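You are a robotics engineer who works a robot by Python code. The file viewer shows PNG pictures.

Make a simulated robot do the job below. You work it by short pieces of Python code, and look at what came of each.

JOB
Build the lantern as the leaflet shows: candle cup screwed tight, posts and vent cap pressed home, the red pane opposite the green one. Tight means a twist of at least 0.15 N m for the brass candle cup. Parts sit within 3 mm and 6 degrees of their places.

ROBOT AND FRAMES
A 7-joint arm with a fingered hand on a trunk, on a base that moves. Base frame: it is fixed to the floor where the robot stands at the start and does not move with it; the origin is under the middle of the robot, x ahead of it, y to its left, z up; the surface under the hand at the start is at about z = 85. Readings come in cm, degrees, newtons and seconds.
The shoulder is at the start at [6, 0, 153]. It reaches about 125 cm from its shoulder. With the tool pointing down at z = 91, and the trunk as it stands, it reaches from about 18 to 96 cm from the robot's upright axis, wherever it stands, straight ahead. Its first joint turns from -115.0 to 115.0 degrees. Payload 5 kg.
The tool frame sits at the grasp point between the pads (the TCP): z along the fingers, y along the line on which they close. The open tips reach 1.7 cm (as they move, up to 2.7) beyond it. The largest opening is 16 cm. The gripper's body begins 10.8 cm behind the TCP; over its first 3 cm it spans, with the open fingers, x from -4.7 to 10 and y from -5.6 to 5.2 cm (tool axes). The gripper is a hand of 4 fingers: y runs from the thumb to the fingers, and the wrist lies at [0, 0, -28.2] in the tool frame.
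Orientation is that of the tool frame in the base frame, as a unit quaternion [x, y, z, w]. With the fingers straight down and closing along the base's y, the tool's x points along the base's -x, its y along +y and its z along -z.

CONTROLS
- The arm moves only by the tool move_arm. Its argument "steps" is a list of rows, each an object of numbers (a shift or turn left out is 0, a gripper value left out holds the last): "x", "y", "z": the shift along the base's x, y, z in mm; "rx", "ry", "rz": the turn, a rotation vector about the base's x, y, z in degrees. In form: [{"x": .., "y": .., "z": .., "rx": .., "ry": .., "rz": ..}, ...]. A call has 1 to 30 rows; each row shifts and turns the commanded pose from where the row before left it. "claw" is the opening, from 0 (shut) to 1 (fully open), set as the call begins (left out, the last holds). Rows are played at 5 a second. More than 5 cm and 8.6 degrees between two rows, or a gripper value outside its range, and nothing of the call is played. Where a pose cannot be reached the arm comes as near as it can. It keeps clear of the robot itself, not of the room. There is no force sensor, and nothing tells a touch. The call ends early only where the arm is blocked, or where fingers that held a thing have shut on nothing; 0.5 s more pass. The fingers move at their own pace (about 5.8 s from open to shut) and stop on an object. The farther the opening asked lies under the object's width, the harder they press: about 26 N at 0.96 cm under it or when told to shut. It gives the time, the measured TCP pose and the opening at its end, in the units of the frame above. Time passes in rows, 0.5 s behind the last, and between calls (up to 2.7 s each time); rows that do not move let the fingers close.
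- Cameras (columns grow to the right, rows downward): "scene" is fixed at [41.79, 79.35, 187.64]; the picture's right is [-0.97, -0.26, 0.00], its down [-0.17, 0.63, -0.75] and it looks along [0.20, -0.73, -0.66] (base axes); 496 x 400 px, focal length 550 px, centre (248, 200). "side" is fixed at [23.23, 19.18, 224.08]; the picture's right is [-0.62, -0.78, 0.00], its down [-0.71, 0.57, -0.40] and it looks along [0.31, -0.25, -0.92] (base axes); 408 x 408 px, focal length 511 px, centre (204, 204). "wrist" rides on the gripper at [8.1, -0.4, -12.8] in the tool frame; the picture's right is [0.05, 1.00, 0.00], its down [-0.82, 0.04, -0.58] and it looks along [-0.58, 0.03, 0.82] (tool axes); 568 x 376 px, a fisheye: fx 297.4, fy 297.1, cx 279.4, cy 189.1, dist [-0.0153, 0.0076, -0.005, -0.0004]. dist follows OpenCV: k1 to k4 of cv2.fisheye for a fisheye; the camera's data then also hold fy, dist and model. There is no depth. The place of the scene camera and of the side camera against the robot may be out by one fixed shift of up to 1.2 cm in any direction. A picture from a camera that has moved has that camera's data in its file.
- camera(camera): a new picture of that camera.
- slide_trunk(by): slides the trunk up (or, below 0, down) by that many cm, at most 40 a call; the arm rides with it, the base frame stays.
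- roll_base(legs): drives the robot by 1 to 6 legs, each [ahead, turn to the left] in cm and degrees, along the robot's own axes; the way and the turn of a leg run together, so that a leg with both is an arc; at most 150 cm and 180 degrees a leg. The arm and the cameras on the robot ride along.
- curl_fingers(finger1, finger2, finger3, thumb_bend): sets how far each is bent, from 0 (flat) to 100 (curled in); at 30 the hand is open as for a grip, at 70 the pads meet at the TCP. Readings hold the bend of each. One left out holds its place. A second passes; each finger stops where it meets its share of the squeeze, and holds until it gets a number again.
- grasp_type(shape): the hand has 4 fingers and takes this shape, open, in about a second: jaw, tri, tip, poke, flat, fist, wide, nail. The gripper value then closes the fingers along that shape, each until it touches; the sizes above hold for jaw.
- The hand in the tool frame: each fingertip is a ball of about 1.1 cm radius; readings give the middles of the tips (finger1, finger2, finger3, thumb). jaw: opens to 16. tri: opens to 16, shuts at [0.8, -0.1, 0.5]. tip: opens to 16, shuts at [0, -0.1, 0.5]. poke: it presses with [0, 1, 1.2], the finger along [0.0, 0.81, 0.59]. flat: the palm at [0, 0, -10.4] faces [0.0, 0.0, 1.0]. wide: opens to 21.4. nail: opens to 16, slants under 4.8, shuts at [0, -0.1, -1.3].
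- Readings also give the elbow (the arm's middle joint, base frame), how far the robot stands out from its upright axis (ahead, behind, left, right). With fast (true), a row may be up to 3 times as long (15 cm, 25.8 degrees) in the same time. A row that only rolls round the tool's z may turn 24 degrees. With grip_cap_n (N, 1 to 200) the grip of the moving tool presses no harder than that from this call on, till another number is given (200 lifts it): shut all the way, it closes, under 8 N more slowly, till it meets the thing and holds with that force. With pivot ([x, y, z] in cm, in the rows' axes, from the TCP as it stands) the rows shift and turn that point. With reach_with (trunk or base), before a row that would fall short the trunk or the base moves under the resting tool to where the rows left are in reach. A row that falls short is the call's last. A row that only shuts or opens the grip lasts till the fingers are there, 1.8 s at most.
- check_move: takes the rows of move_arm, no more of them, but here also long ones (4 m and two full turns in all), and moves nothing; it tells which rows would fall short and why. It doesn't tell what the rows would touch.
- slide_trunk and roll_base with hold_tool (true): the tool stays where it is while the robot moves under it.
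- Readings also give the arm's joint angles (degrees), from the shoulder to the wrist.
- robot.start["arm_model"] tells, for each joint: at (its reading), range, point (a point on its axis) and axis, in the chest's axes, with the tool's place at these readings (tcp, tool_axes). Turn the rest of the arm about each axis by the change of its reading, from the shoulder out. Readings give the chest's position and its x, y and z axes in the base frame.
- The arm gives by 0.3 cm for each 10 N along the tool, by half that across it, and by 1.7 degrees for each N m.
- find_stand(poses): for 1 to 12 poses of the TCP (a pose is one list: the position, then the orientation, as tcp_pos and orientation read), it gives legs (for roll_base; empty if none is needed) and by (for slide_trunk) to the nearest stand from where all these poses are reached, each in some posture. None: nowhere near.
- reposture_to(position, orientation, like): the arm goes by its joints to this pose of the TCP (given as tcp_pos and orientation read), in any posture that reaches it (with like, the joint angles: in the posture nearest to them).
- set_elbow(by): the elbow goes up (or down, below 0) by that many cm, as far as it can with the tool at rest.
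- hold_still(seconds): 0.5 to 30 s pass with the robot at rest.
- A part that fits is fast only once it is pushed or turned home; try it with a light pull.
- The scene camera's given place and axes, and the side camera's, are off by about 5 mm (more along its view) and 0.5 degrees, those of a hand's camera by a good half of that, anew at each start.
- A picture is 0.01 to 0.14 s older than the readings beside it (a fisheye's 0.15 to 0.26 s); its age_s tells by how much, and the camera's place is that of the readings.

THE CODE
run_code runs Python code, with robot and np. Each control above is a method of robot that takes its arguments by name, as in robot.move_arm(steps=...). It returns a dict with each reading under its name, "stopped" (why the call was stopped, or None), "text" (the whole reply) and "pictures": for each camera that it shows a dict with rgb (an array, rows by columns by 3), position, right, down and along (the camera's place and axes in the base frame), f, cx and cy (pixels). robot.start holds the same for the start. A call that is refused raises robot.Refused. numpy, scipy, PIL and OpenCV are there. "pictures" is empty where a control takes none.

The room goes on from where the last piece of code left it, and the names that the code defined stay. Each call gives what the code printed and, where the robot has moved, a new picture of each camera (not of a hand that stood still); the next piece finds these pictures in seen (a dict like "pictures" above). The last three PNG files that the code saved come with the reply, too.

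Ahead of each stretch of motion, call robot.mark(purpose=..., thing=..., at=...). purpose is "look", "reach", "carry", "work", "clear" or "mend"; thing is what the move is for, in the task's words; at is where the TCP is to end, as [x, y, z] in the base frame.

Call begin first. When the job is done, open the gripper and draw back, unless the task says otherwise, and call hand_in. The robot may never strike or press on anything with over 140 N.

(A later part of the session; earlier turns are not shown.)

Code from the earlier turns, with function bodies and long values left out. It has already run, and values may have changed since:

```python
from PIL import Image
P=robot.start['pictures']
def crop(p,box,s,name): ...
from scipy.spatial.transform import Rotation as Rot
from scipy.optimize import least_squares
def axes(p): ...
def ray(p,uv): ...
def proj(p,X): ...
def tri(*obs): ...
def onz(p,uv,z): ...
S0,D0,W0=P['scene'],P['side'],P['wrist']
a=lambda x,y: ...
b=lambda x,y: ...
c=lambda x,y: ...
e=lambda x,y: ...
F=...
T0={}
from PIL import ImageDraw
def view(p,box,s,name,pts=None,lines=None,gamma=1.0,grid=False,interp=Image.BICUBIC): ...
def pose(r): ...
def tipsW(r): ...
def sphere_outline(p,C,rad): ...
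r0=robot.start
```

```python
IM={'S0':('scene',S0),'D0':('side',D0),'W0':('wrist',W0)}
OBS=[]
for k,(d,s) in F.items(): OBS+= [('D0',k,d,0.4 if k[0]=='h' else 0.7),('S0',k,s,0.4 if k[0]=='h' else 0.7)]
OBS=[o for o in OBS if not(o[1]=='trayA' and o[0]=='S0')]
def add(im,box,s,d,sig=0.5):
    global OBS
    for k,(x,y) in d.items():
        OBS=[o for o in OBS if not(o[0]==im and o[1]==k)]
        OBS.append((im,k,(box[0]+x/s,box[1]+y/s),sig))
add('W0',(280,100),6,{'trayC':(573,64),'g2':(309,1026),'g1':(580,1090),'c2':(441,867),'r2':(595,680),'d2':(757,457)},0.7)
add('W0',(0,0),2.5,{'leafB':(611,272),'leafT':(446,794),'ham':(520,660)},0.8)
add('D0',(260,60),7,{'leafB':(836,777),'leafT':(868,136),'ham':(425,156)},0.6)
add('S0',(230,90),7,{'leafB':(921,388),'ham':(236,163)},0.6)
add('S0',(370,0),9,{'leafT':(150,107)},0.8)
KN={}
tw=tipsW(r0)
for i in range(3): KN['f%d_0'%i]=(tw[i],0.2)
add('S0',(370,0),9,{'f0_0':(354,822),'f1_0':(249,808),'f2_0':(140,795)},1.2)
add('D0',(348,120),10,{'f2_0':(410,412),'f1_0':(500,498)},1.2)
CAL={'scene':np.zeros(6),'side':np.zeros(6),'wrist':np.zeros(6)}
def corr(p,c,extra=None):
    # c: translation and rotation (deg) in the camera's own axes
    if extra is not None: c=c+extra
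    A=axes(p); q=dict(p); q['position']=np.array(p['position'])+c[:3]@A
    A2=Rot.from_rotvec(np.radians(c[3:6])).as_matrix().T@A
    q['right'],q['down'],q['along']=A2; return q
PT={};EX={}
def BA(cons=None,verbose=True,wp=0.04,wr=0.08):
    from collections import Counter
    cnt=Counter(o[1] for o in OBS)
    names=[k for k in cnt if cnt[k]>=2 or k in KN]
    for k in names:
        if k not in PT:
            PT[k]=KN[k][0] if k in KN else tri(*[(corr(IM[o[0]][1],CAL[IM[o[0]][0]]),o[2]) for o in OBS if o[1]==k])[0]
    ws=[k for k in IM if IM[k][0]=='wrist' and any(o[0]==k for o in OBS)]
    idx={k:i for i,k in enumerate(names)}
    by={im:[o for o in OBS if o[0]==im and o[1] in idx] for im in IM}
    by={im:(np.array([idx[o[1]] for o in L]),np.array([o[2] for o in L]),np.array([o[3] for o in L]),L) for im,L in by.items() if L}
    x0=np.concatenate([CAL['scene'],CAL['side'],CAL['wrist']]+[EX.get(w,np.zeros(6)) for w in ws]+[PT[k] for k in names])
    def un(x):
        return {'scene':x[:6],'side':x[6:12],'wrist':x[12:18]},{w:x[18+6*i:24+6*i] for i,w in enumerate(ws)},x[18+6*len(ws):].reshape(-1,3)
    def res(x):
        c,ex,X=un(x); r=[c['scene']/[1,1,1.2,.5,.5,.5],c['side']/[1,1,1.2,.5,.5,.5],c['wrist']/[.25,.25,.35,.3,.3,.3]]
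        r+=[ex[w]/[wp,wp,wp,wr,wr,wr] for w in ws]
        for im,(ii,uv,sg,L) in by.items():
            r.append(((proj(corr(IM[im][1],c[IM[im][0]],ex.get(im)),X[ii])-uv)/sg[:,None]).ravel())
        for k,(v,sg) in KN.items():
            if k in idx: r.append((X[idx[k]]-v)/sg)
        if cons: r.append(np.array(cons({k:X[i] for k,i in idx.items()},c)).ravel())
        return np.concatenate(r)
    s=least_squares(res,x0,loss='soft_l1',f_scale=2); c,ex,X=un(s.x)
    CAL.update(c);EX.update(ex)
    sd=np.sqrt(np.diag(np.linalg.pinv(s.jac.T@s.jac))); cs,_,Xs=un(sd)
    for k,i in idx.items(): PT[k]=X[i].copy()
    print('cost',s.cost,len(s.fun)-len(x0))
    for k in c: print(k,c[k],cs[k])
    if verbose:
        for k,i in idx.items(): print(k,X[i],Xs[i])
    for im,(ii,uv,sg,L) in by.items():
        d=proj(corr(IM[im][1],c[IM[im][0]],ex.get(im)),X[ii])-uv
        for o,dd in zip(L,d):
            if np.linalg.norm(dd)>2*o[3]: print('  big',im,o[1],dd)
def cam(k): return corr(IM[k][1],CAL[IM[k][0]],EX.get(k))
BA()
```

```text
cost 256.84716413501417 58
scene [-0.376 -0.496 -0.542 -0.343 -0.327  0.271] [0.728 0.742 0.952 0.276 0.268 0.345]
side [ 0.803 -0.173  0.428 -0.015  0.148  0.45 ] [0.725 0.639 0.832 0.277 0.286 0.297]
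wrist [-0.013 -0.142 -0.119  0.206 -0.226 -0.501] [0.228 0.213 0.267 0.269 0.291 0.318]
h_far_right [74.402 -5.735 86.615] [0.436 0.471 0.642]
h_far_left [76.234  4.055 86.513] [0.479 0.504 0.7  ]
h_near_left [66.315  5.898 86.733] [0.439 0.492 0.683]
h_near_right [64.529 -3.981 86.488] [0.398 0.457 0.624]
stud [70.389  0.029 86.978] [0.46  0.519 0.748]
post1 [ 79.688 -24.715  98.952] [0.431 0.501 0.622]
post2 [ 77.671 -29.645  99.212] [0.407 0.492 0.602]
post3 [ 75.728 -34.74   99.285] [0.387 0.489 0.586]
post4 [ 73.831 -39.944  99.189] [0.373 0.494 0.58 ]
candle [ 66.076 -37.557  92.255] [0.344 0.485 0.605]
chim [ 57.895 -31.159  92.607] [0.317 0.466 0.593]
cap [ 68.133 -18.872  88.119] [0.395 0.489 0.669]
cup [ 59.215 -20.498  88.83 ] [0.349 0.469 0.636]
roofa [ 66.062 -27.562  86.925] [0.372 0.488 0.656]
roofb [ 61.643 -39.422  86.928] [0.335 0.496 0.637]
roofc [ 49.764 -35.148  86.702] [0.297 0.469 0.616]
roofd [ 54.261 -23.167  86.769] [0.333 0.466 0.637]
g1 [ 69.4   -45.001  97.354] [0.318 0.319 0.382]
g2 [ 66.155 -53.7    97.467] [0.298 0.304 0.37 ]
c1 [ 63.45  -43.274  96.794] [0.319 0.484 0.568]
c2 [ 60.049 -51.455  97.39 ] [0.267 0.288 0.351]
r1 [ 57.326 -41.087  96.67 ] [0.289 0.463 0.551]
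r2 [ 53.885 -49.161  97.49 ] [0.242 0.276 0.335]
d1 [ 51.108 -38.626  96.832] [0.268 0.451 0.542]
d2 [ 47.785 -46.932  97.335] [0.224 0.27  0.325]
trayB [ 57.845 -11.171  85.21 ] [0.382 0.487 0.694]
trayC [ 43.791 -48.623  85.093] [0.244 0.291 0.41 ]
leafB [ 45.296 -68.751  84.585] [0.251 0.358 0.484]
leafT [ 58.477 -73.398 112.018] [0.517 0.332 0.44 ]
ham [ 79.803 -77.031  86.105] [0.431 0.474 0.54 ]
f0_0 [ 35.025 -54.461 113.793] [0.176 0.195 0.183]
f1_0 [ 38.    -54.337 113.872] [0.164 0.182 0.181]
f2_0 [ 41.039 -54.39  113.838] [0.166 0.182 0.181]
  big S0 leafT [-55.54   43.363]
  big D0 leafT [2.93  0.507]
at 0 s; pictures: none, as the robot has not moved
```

```python
OBS=[o for o in OBS if not(o[1]=='leafT' and o[0]=='S0')]
BA(verbose=False)
R0=Rot.from_quat([0,1,0,0])
def RY(yaw): return Rot.from_euler('z',yaw,degrees=True)*R0
def yawof(R): 
    y=R.apply([0,1,0]); return np.degrees(np.arctan2(-y[0],y[1]))
CMD={'p':np.array(r0['tcp_pos'],float),'yaw':0.0}
LOG=[r0]
def plan(wps,v=4.0,w=8.0,ease=True,start=None,nmin=1,blend=0.0):
    # wps: list of (x,y,z,yaw); returns rows on a flowing path
    Q=np.array([list(start if start is not None else list(CMD['p'])+[CMD['yaw']])]+[list(q) for q in wps],float)
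    if blend>0 and len(Q)>2:
        N=[Q[0]]
        for i in range(1,len(Q)-1):
            la=max(np.linalg.norm((Q[i]-Q[i-1])[:3]),1e-6); lb=max(np.linalg.norm((Q[i+1]-Q[i])[:3]),1e-6)
            A=Q[i]+(Q[i-1]-Q[i])*min(blend/la,0.5); B=Q[i]+(Q[i+1]-Q[i])*min(blend/lb,0.5)
            for t in np.linspace(0,1,7): N.append((1-t)**2*A+2*t*(1-t)*Q[i]+t*t*B)
        Q=np.array(N+[Q[-1]])
    d=np.diff(Q,axis=0); c=np.maximum(np.maximum(np.linalg.norm(d[:,:3],axis=1)/v,np.abs(d[:,3])/w),1e-9); s=np.r_[0,np.cumsum(c)]
    n=max(nmin,1)
    while True:
        pr=np.ones(n)
        if ease: pr=np.minimum(1,np.minimum(np.arange(n)+0.7,n-np.arange(n)-0.3)/2.5)
        if pr.sum()>=s[-1]-1e-9: break
        n+=1
    u=np.r_[0,np.cumsum(pr)]/pr.sum()*s[-1]
    Z=np.stack([np.interp(u,s,Q[:,j]) for j in range(4)],1); D=np.diff(Z,axis=0)
    return [dict(x=float(a[0]*10),y=float(a[1]*10),z=float(a[2]*10),rz=float(a[3])) for a in D]
def rep(r):
    t,R=pose(r); z=R.apply([0,0,1])
    print('t=%.1f'%r['clock'],'tcp',t,'err',t-CMD['p'],'yaw %.2f (cmd %.2f)'%(yawof(R),CMD['yaw']),'tilt',np.degrees(z[:2]),'gap',r['finger_gap'],'stopped',r['stopped'])
    print('   tips',r['fingertips'],'j',r['joint angles'])
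def go(wps,claw=None,cap=None,pre=0,post=0,**k):
    if np.ndim(wps)==1: wps=[wps]
    rows=[{'x':0}]*pre+plan(wps,**k)+[{'x':0}]*post
    kw={}
    if claw is not None: kw['claw']=float(claw)
    if cap is not None: kw['grip_cap_n']=cap
    while rows:
        r=robot.move_arm(steps=rows[:30],**kw); rows=rows[30:]; kw={}; LOG.append(r)
        if r['stopped']: print(r['text']); break
    CMD['p']=np.array(wps[-1][:3],float); CMD['yaw']=float(wps[-1][3]); rep(r); return r
def snap(name,camera='wrist'):
    r=robot.camera(camera=camera); p=r['pictures'][camera]; IM[name]=(camera,p); RD[name]=r; return p
RD={'W0':r0}
print(robot.check_move(steps=plan([(59,-20.5,100,70),(59,-20.5,88,70)]))['text'])
robot.mark(purpose='reach',thing='candle cup',at=[59.2,-20.5,89.0])
r=robot.grasp_type(shape='tip'); rep(r)
r=go((55,-33,109,25))
snap('W1'); print(RD['W1']['text'])
view(cam('W1'),(0,0,568,376),2.5,'a.png',pts=list(PT.values()),gamma=0.8)
```

```text
cost 7.9173111175054895 56
scene [-0.415 -0.039 -0.733 -0.173 -0.284  0.166] [0.719 0.714 0.969 0.268 0.267 0.331]
side [ 0.565 -0.468  0.481 -0.169  0.249  0.262] [0.713 0.649 0.83  0.28  0.283 0.282]
wrist [ 0.037 -0.26   0.109  0.071 -0.115 -0.341] [0.226 0.226 0.254 0.258 0.275 0.288]
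every row is in reach
fingertips at the last pose, as now bent (base frame): [[49.6, -20.4, 87.2], [50.6, -17.6, 87.2], [51.6, -14.8, 87.2], [67.7, -23.8, 87.5]]
t=0.9 tcp [ 38.02 -63.45 114.59] err [ 0.   -0.05  0.03] yaw -0.00 (cmd 0.00) tilt [0.115 0.   ] gap 16.01 stopped None
   tips [[3.01, 11.96, -1.0], [0.05, 9.03, 0.68], [-3.04, 12.01, -1.02], [-0.04, -9.24, 0.36]] j [79.3, 56.7, 23.5, 93.4, -33.6, 37.1, -128.0]
t=4.3 tcp [ 55.28 -32.94 109.12] err [0.28 0.06 0.12] yaw 24.71 (cmd 25.00) tilt [-0.199 -0.161] gap 16.01 stopped None
   tips [[3.01, 12.16, -1.18], [0.05, 8.96, 0.63], [-3.0, 12.55, -1.51], [-0.04, -9.24, 0.36]] j [48.9, 54.6, 18.5, 110.7, -43.6, 22.1, -111.3]
taken
at 4 s; pictures: scene, wrist, side, a.png
```

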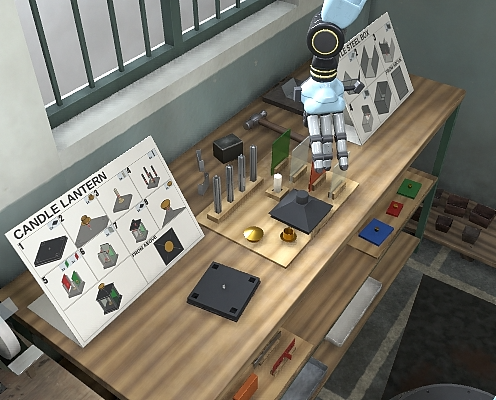

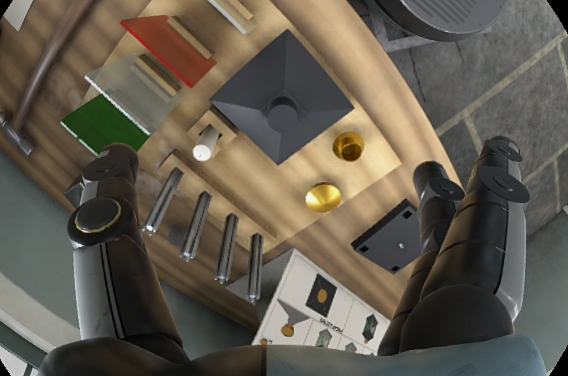

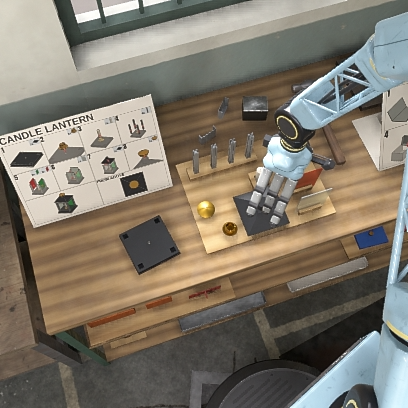

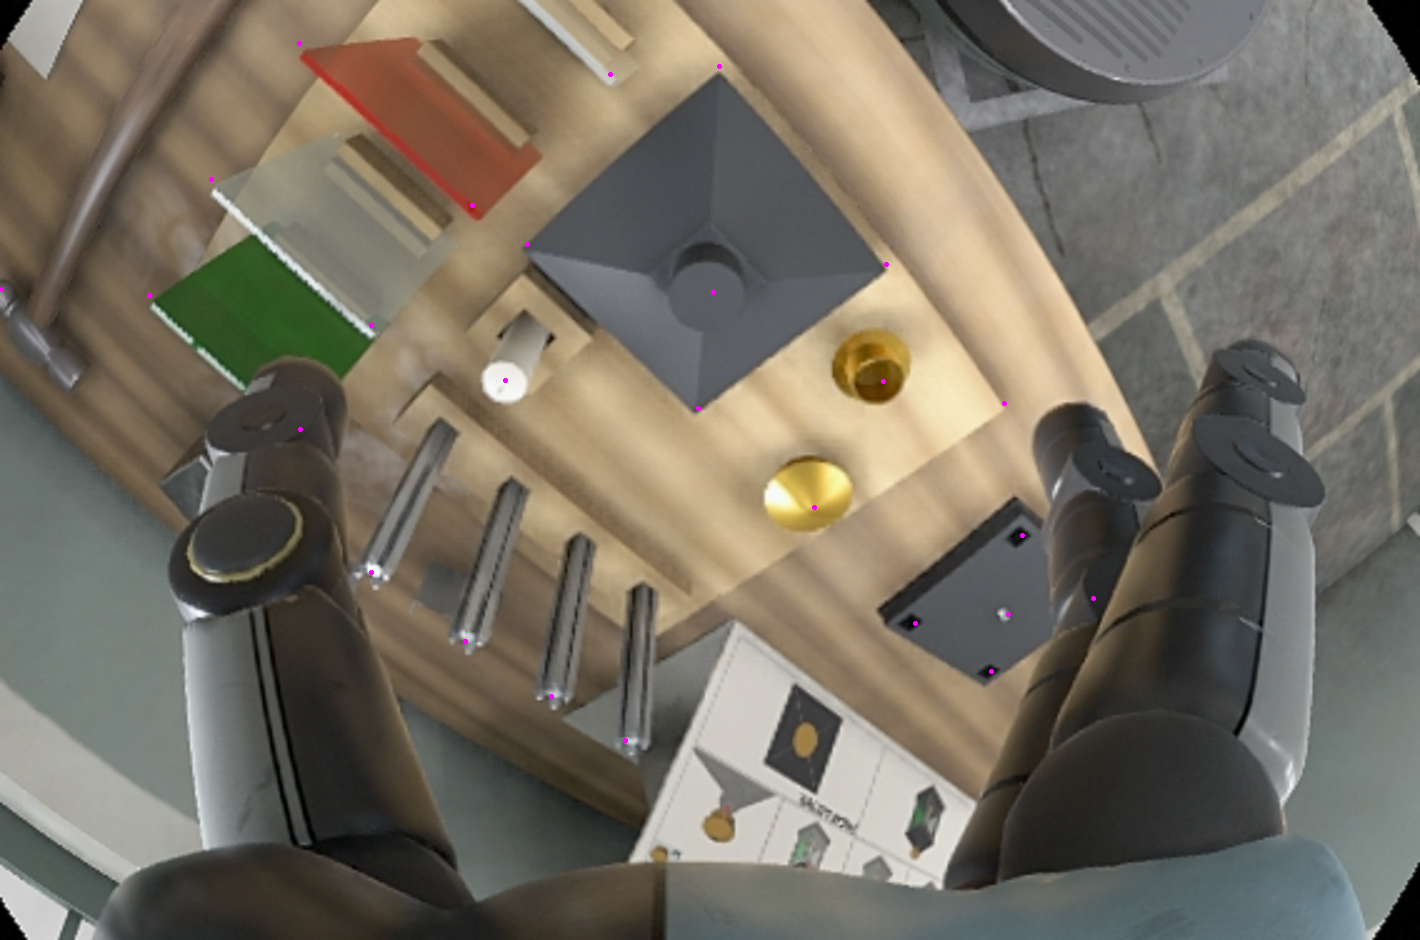

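```python
print(RD['W1'].keys()); print({k:v for k,v in IM['W1'][1].items() if k!='rgb'}); print({k:v for k,v in seen['wrist'].items() if k!='rgb'}); print(r['text']); print(r['pictures'].keys())
IM['W1']=('wrist',seen['wrist']); RD['W1']=r
IM['S1']=('scene',seen['scene']);IM['D1']=('side',seen['side'])
p=cam('W1')
view(p,(130,150,280,310),7,'a.png',grid=10,gamma=0.8)
view(p,(290,115,440,285),7,'b.png',grid=10,gamma=0.7)
view(p,(50,0,370,180),4.5,'c.png',grid=10,gamma=0.8)
```

```text
dict_keys(['stopped', 'text', 'taken', 'pictures'])
{'position': array([ 48.24, -36.7 , 122.  ]), 'right': array([-0.466,  0.885, -0.002]), 'down': array([0.724, 0.382, 0.575]), 'along': array([ 0.509,  0.267, -0.818]), 'f': 297.4, 'cx': 279.4, 'cy': 189.1, 'fy': 297.1, 'dist': array([-0.015,  0.008, -0.005, -0.   ]), 'model': 'fisheye', 'age_s': 0.205}
{'position': array([ 48.24, -36.7 , 122.  ]), 'right': array([-0.466,  0.885, -0.002]), 'down': array([0.724, 0.382, 0.575]), 'along': array([ 0.509,  0.267, -0.818]), 'f': 297.4, 'cx': 279.4, 'cy': 189.1, 'fy': 297.1, 'dist': array([-0.015,  0.008, -0.005, -0.   ]), 'model': 'fisheye', 'age_s': 0.205}
clock: 4.3
tcp_pos: [55.28, -32.94, 109.12]
orientation: [-0.214, 0.977, -0.001, -0.002]
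finger_gap: 16.01
shape: tip
bend: [3.0, 30.0, 1.0, 30.0]
fingertips: [[3.01, 12.16, -1.18], [0.05, 8.96, 0.63], [-3.0, 12.55, -1.51], [-0.04, -9.24, 0.36]]
joint angles: [48.9, 54.6, 18.5, 110.7, -43.6, 22.1, -111.3]
elbow: [35.62, -31.37, 178.29]
joints allow a turn about the tool's z of: [360.0, -80.0]
trunk travel left (down, up): [-88.5, 10.5]
robot x, y, heading: [-0.08, 0.07, -0.0]
stands out: [61.0, 31.1, 35.0, 43.2]
chest position: [-0.24, 0.34, 153.12]
chest axes: [[1.0, 0.0001, 0.0015], [-0.0001, 1.0, -0.0028], [-0.0015, 0.0028, 1.0]]
dict_keys([])
at 4 s; pictures: a.png, b.png, c.png
```

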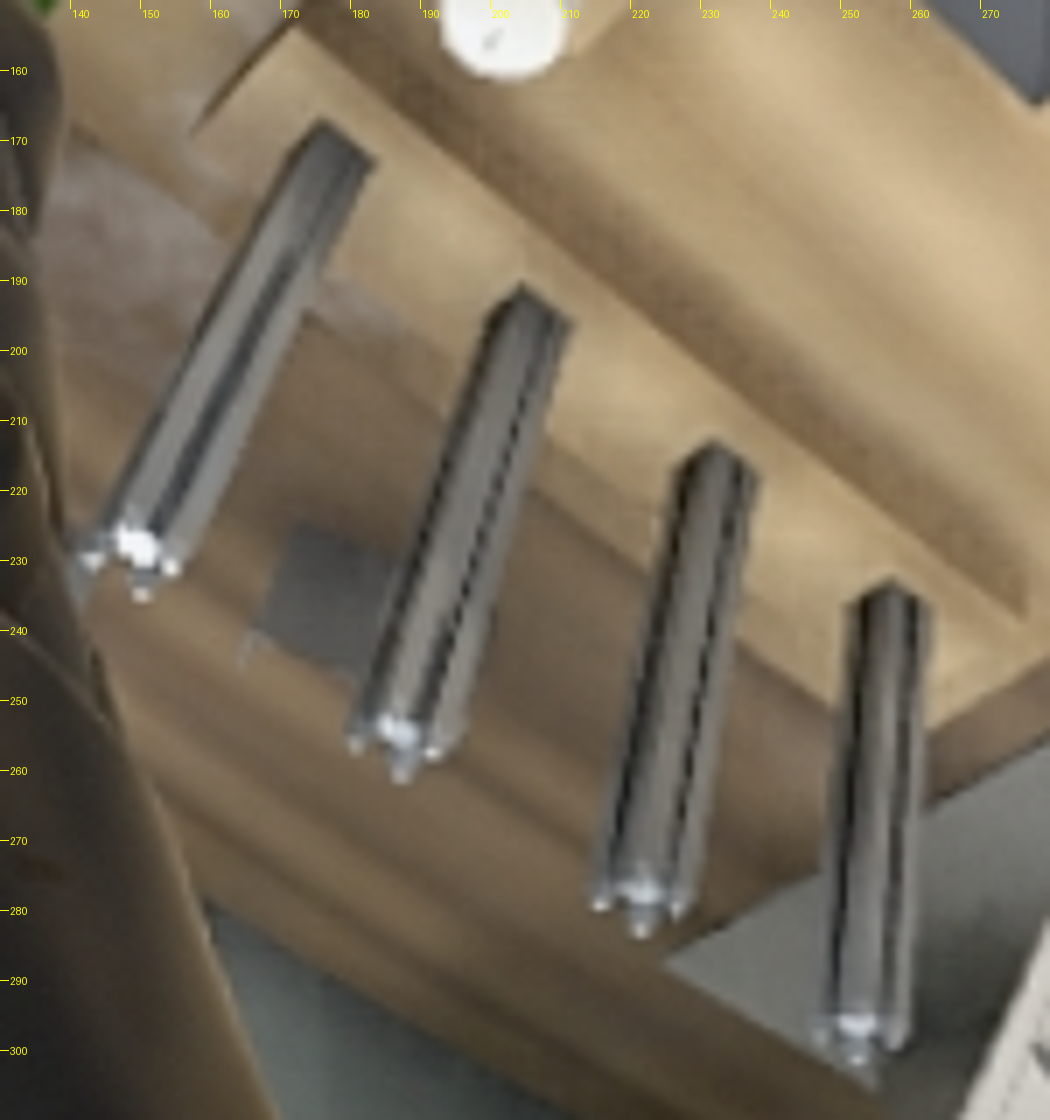

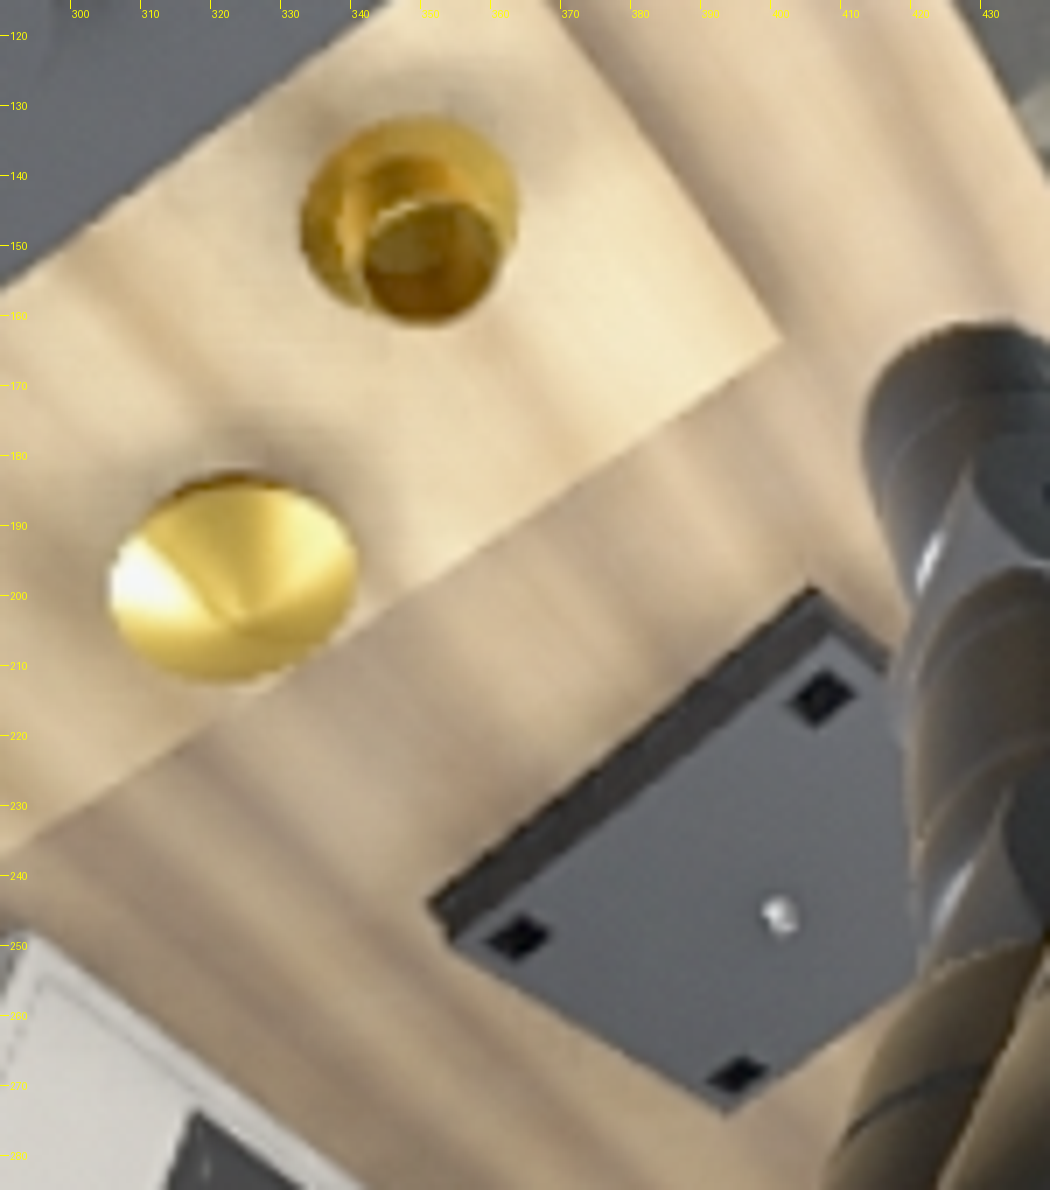

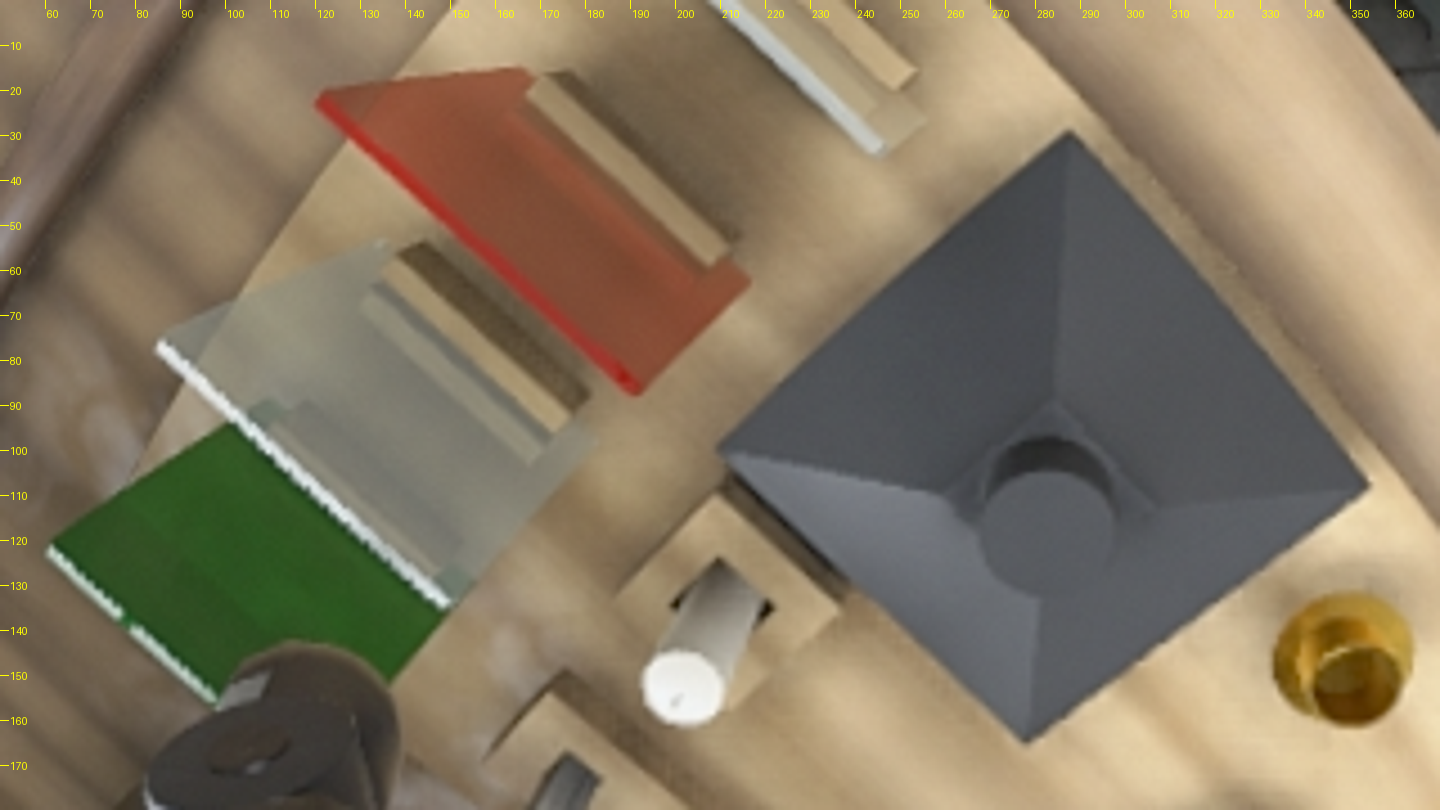

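```python
add('W1',(290,115),7,{'cup':(431,262),'cap':(240,628),'h_near_right':(820,698),'h_far_right':(518,938),'h_far_left':(736,1075),'stud':(780,917),'trayB':(785,340)},0.5)
add('W1',(50,0),4.5,{'roofa':(1025,745),'roofb':(716,449),'roofc':(1069,129),'roofd':(1371,486),'chim':(1047,535),'candle':(683,688),'r2':(319,99),'r1':(638,391),'c2':(159,343),'c1':(449,607),'g2':(48,548),'d1':(881,152)},0.5)
add('W1',(130,150),7,{'post4':(134,560),'post3':(397,742),'post2':(641,903),'post1':(856,1035)},1.0)
add('W1',(0,0),2.5,{'leafB':(48,79)},1.0)
def cons(X,c):
    h=[X[k] for k in ['h_far_right','h_far_left','h_near_left','h_near_right']]
    zm=np.mean([a[2] for a in h]); r=[(a[2]-zm)/0.02 for a in h]
    cm=np.mean(h,0); q=[(a-cm)[0]+1j*(a-cm)[1] for a in h]; q=np.array([q[i]*(-1j)**i for i in range(4)]); d=(q-q.mean())/0.02
    r+=list(d.real)+list(d.imag)
    h=[X[k] for k in ['roofa','roofb','roofc','roofd']]; zm=np.mean([a[2] for a in h]); r+=[(a[2]-zm)/0.05 for a in h]
    r+=[(X['trayB'][2]-X['trayC'][2])/0.05]
    h=[X[k] for k in ['g1','g2','c1','c2','r1','r2','d1','d2']]; zm=np.mean([a[2] for a in h]); r+=[(a[2]-zm)/0.05 for a in h]
    h=[X['post%d'%k] for k in [1,2,3,4]]; zm=np.mean([a[2] for a in h]); r+=[(a[2]-zm)/0.05 for a in h]
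    return r
BA(cons)
view(cam('S0'),(235,205,315,260),14,'a.png',grid=10)
```

```text
cost 342.50284640870274 133
scene [-0.686 -0.074 -1.301 -0.194 -0.295  0.328] [0.615 0.574 0.75  0.223 0.239 0.209]
side [ 0.227 -0.079  0.413  0.049  0.298  0.41 ] [0.631 0.606 0.565 0.258 0.26  0.179]
wrist [ 0.098 -0.265 -0.054  0.076 -0.254 -0.033] [0.205 0.206 0.205 0.189 0.237 0.172]
h_far_right [74.734 -5.784 86.2  ] [0.324 0.288 0.349]
h_far_left [76.56   4.119 86.199] [0.345 0.314 0.349]
h_near_left [66.653  5.943 86.202] [0.308 0.304 0.349]
h_near_right [64.827 -3.956 86.2  ] [0.285 0.276 0.348]
stud [70.746  0.055 86.638] [0.323 0.309 0.366]
post1 [ 79.77  -24.396  99.17 ] [0.328 0.281 0.294]
post2 [ 77.846 -29.5    99.174] [0.317 0.273 0.294]
post3 [ 75.914 -34.683  99.172] [0.307 0.27  0.294]
post4 [ 74.014 -39.855  99.174] [0.298 0.271 0.294]
candle [ 66.188 -37.528  92.119] [0.279 0.245 0.363]
chim [ 58.117 -31.186  92.467] [0.232 0.222 0.343]
cap [ 68.435 -18.821  88.044] [0.291 0.26  0.351]
cup [ 59.306 -20.496  88.56 ] [0.249 0.241 0.347]
roofa [ 66.376 -27.525  86.866] [0.278 0.246 0.334]
roofb [ 61.845 -39.503  86.86 ] [0.252 0.246 0.335]
roofc [ 49.774 -34.945  86.862] [0.207 0.215 0.334]
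roofd [ 54.343 -22.922  86.865] [0.229 0.228 0.333]
g1 [ 69.612 -45.007  97.335] [0.281 0.291 0.274]
g2 [ 66.383 -53.714  97.344] [0.255 0.285 0.272]
c1 [ 63.448 -42.867  97.325] [0.241 0.243 0.274]
c2 [ 60.237 -51.384  97.332] [0.226 0.262 0.272]
r1 [ 57.247 -40.561  97.323] [0.213 0.223 0.273]
r2 [ 54.064 -49.06   97.347] [0.202 0.24  0.271]
d1 [ 51.106 -38.248  97.325] [0.192 0.208 0.273]
d2 [ 47.905 -46.854  97.338] [0.205 0.24  0.272]
trayB [ 58.004 -10.881  85.28 ] [0.261 0.258 0.337]
trayC [ 43.879 -48.504  85.274] [0.217 0.252 0.337]
leafB [ 45.53  -68.706  84.745] [0.249 0.333 0.423]
leafT [ 59.657 -73.828 111.107] [0.313 0.308 0.304]
ham [ 79.992 -77.173  86.02 ] [0.386 0.434 0.433]
f0_0 [ 35.015 -54.472 113.814] [0.175 0.195 0.183]
f1_0 [ 38.044 -54.321 113.888] [0.166 0.183 0.18 ]
f2_0 [ 41.091 -54.372 113.856] [0.169 0.182 0.18 ]
  big W0 leafB [-1.158  2.077]
  big W1 leafB [  59.176 -104.825]
at 4 s; pictures: a.png
```

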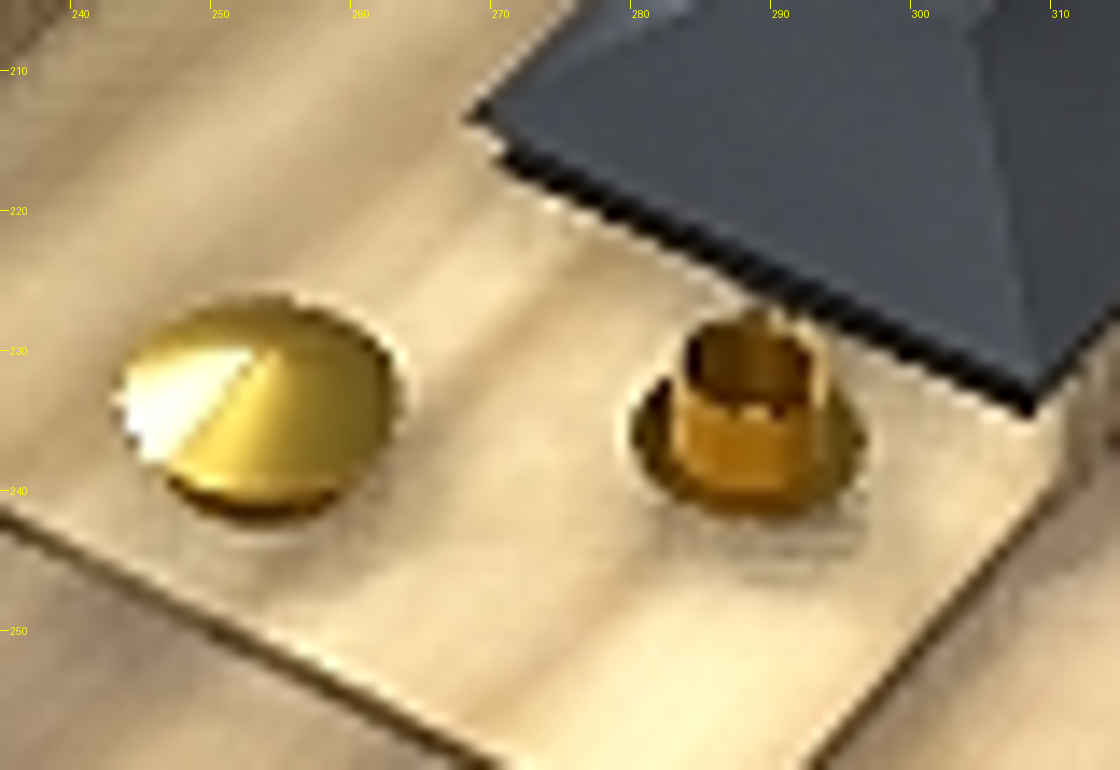

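```python
OBS=[o for o in OBS if not(o[1]=='leafB' and o[0]=='W1')]
add('W1',(0,0),2.5,{'leafF':(48,79)},1.0);add('D0',(260,60),7,{'leafF':(644,428)},0.6);add('S0',(230,90),7,{'leafF':(558,257)},0.6)
BA(cons,verbose=False); print(PT['cup'])
r=go([(59.2,-20.5,103,70),(59.2,-20.5,95,70)],claw=0.35,blend=6,v=3,post=1)
print(r['text'])
```

```text
cost 18.647561934677196 134
scene [-0.873 -0.117 -1.427 -0.238 -0.215  0.257] [0.605 0.56  0.744 0.216 0.234 0.205]
side [ 0.277 -0.266  0.326 -0.052  0.271  0.385] [0.611 0.597 0.564 0.254 0.252 0.176]
wrist [ 0.09  -0.309 -0.032  0.047 -0.168 -0.1  ] [0.204 0.21  0.204 0.183 0.217 0.17 ]
[ 59.274 -20.465  88.506]
t=7.7 tcp [ 59.31 -20.68  95.03] err [ 0.11 -0.18  0.03] yaw 69.80 (cmd 70.00) tilt [0.188 0.131] gap 5.71 stopped None
   tips [[2.97, 12.44, -1.51], [0.06, 3.88, 0.6], [-3.03, 12.31, -1.52], [0.0, -4.14, 0.43]] j [34.0, 68.8, 14.0, 105.8, -64.7, 14.0, -124.6]
clock: 7.7
tcp_pos: [59.31, -20.68, 95.03]
orientation: [-0.572, 0.82, 0.0, 0.002]
finger_gap: 5.71
shape: tip
bend: [1.0, 56.0, 2.0, 55.0]
fingertips: [[2.97, 12.44, -1.51], [0.06, 3.88, 0.6], [-3.03, 12.31, -1.52], [0.0, -4.14, 0.43]]
joint angles: [34.0, 68.8, 14.0, 105.8, -64.7, 14.0, -124.6]
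elbow: [46.55, -26.01, 167.0]
joints allow a turn about the tool's z of: [360.0, -60.0]
trunk travel left (down, up): [-88.5, 10.5]
robot x, y, heading: [-0.08, 0.07, -0.0]
stands out: [68.2, 31.0, 35.0, 35.0]
chest position: [0.1, 0.84, 153.08]
chest axes: [[1.0, 0.0, 0.0003], [0.0, 1.0, -0.0054], [-0.0003, 0.0054, 1.0]]
at 8 s; pictures: scene, wrist, side
```

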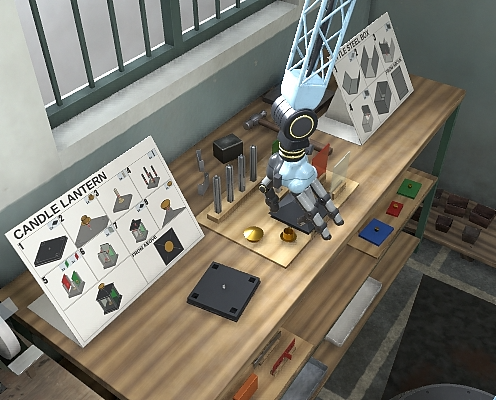

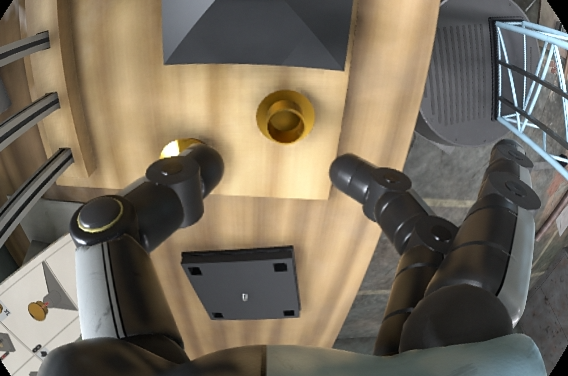

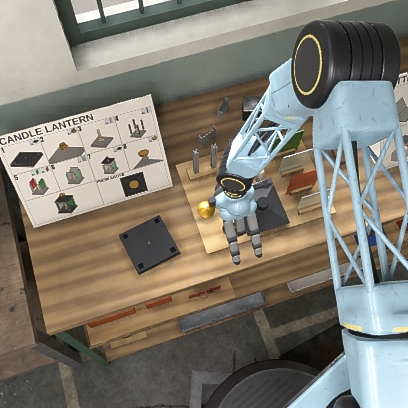

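```python
def keep(n):
    IM['W%s'%n]=('wrist',seen['wrist']);IM['S%s'%n]=('scene',seen['scene']);IM['D%s'%n]=('side',seen['side']);RD['W%s'%n]=LOG[-1]
keep(2); p=cam('W2')
view(p,(150,50,370,215),6,'a.png',grid=10,gamma=0.8,lines=[sphere_outline(p,C,1.1) for C in tipsW(r)])
view(p,(170,235,315,330),9,'b.png',grid=10,gamma=0.55)
view(cam('S2'),(250,130,350,255),9,'c.png',grid=10,gamma=0.8,lines=[sphere_outline(cam('S2'),C,1.1) for C in tipsW(r)])
```

```text
at 8 s; pictures: a.png, b.png, c.png
```

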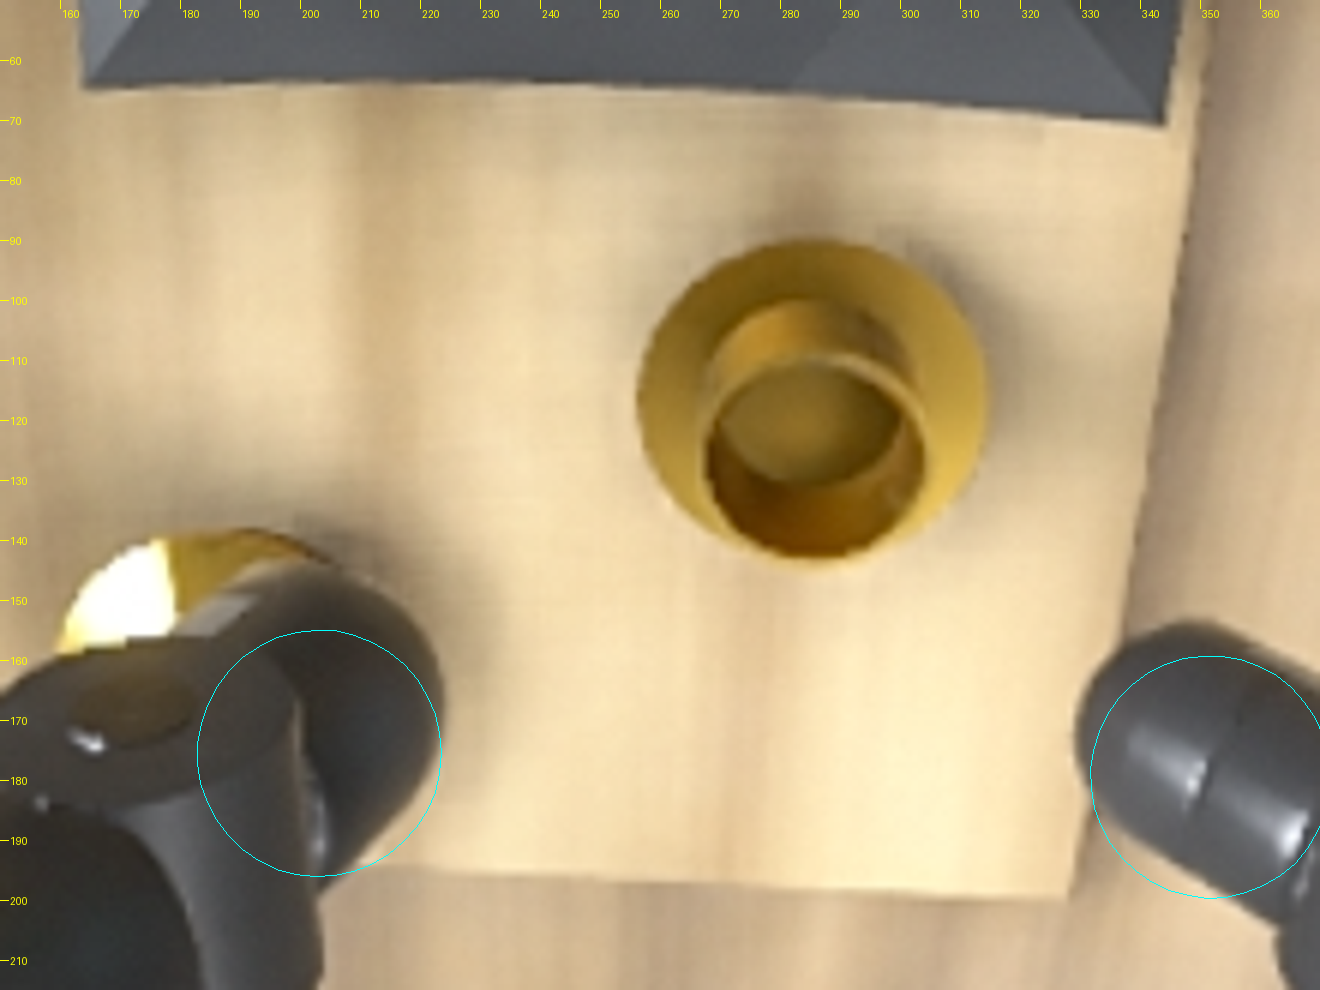

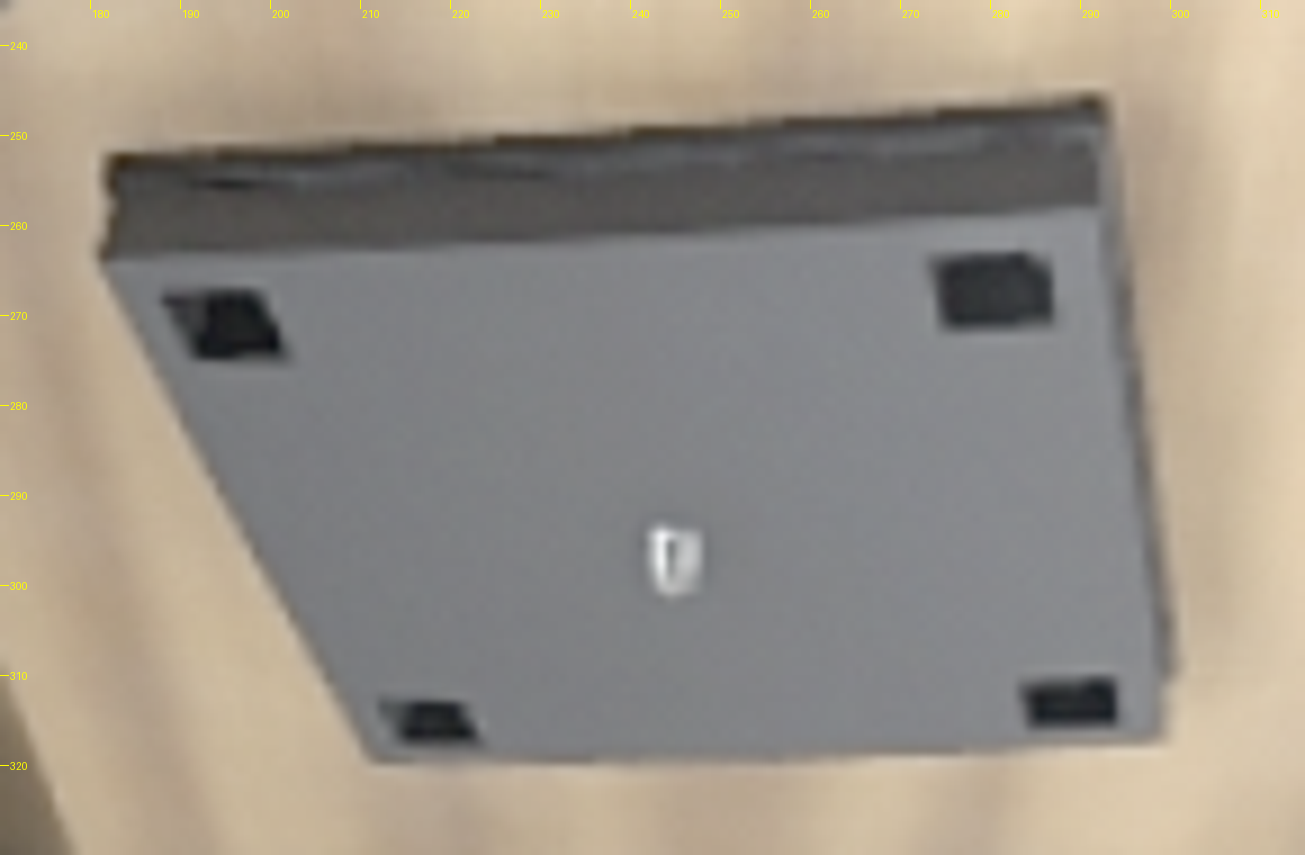

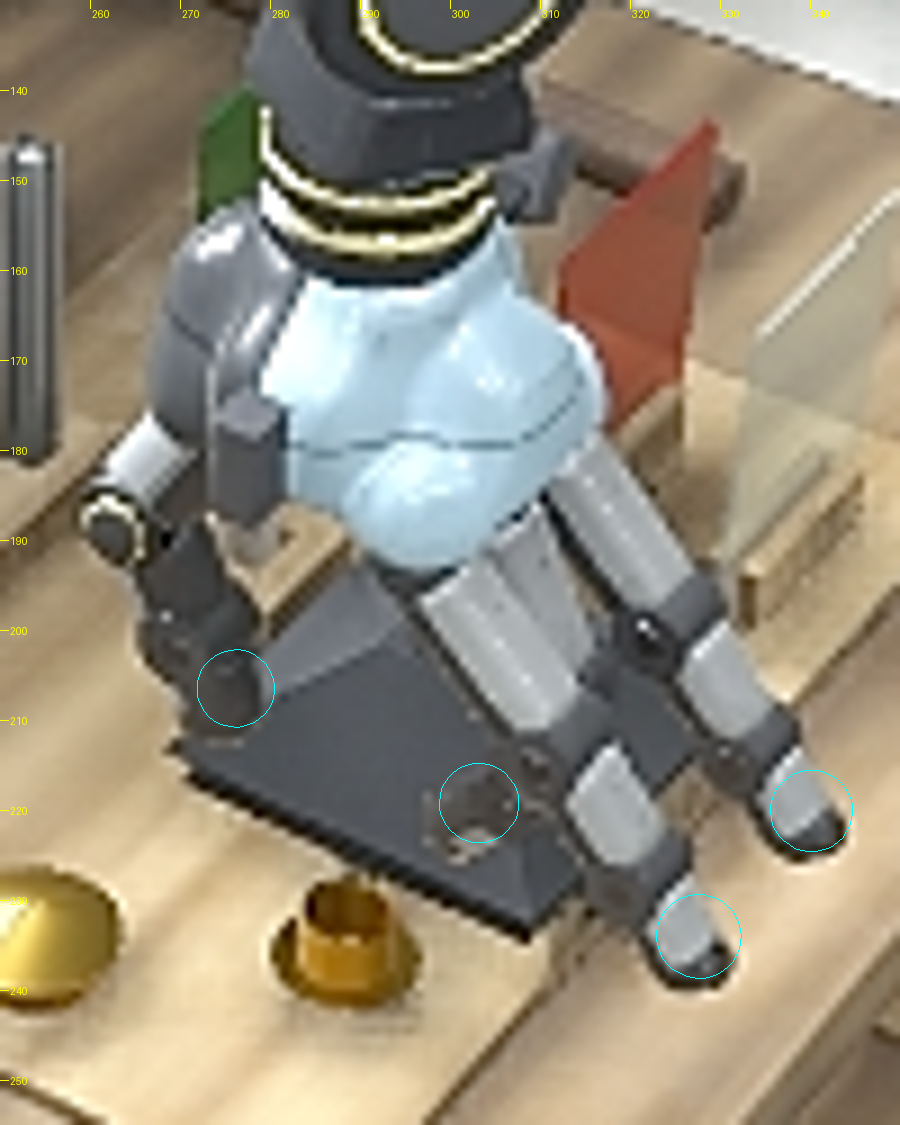

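```python
add('W2',(150,50),6,{'cup':(815,461),'roofa':(82,90),'roofd':(1166,127),'trayB':(1069,901)},0.4)
add('W2',(170,235),9,{'h_far_right':(225,325),'h_near_right':(993,291),'h_far_left':(429,722),'h_near_left':(1069,703),'stud':(675,562)},0.4)
add('W2',(150,50),6,{'dish':(813,399)},0.5); add('W1',(290,115),7,{'dish':(409,215)},0.5); add('S0',(235,205),14,{'dish':(748,436)},0.5); add('D0',(170,120),7,{'dish':(421,761)},0.5)
BA(cons)
print(EX)
p=cam('W2')
def circ(C,rad,R=None,n=48):
    t=np.linspace(0,2*np.pi,n); X=np.stack([rad*np.cos(t),rad*np.sin(t),0*t],1)
    return np.array(C)+(X if R is None else R.apply(X))
view(p,(150,50,370,215),6,'a.png',grid=10,gamma=0.8,lines=[sphere_outline(p,C,1.1) for C in tipsW(r)]+[circ(PT['cup'],1.22),circ(PT['dish'],2.0)])
```

```text
cost 30.00394160140081 157
scene [-0.968 -0.661 -0.177 -0.297 -0.108  0.409] [0.591 0.543 0.613 0.214 0.229 0.189]
side [ 0.39  -0.496  1.323  0.018  0.427  0.573] [0.611 0.589 0.498 0.239 0.248 0.169]
wrist [-0.464 -0.426  0.111  0.16  -0.136  0.104] [0.154 0.187 0.191 0.165 0.167 0.159]
h_far_right [74.734 -6.485 86.198] [0.213 0.188 0.29 ]
h_far_left [76.593  3.364 86.199] [0.231 0.219 0.29 ]
h_near_left [66.746  5.223 86.205] [0.2   0.212 0.29 ]
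h_near_right [64.884 -4.622 86.2  ] [0.179 0.178 0.289]
stud [70.728 -0.645 86.635] [0.212 0.219 0.299]
post1 [ 79.699 -25.034  99.049] [0.253 0.202 0.281]
post2 [ 77.77  -30.106  99.054] [0.244 0.197 0.281]
post3 [ 75.832 -35.252  99.053] [0.235 0.196 0.281]
post4 [ 73.929 -40.387  99.056] [0.227 0.199 0.281]
candle [ 66.151 -38.053  92.069] [0.207 0.162 0.345]
chim [ 58.161 -31.741  92.397] [0.158 0.139 0.327]
cap [ 68.428 -19.45   87.985] [0.202 0.171 0.321]
cup [ 59.355 -21.151  88.471] [0.149 0.144 0.313]
roofa [ 66.368 -28.111  86.869] [0.181 0.141 0.3  ]
roofb [ 61.818 -40.001  86.866] [0.167 0.158 0.301]
roofc [ 49.842 -35.461  86.865] [0.131 0.131 0.301]
roofd [ 54.332 -23.514  86.88 ] [0.131 0.126 0.298]
g1 [ 69.54  -45.515  97.204] [0.215 0.209 0.26 ]
g2 [ 66.356 -54.161  97.207] [0.18  0.196 0.259]
c1 [ 63.463 -43.371  97.195] [0.166 0.165 0.26 ]
c2 [ 60.254 -51.841  97.196] [0.159 0.177 0.258]
r1 [ 57.309 -41.075  97.192] [0.144 0.147 0.26 ]
r2 [ 54.121 -49.529  97.21 ] [0.141 0.157 0.258]
d1 [ 51.202 -38.767  97.192] [0.126 0.133 0.26 ]
d2 [ 47.9   -47.315  97.204] [0.144 0.164 0.258]
trayB [ 58.02  -11.522  85.258] [0.153 0.163 0.294]
trayC [ 43.849 -48.938  85.248] [0.151 0.174 0.295]
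leafB [ 45.228 -68.957  84.651] [0.192 0.229 0.379]
leafT [ 59.596 -74.314 110.844] [0.298 0.25  0.302]
ham [ 79.741 -77.567  85.911] [0.315 0.337 0.407]
f0_0 [ 35.038 -54.48  113.826] [0.173 0.196 0.184]
f1_0 [ 38.062 -54.378 113.924] [0.161 0.179 0.181]
f2_0 [ 41.096 -54.432 113.893] [0.163 0.179 0.181]
leafF [ 63.346 -75.671  84.466] [0.281 0.584 0.606]
dish [ 59.355 -21.135  86.464] [0.149 0.139 0.306]
{'W0': array([ 0.007,  0.017,  0.009, -0.067,  0.005, -0.011]), 'W1': array([-0.006, -0.042, -0.055,  0.052, -0.015,  0.036]), 'W2': array([-0.009,  0.012,  0.043,  0.024,  0.001, -0.017])}
at 8 s; pictures: a.png
```

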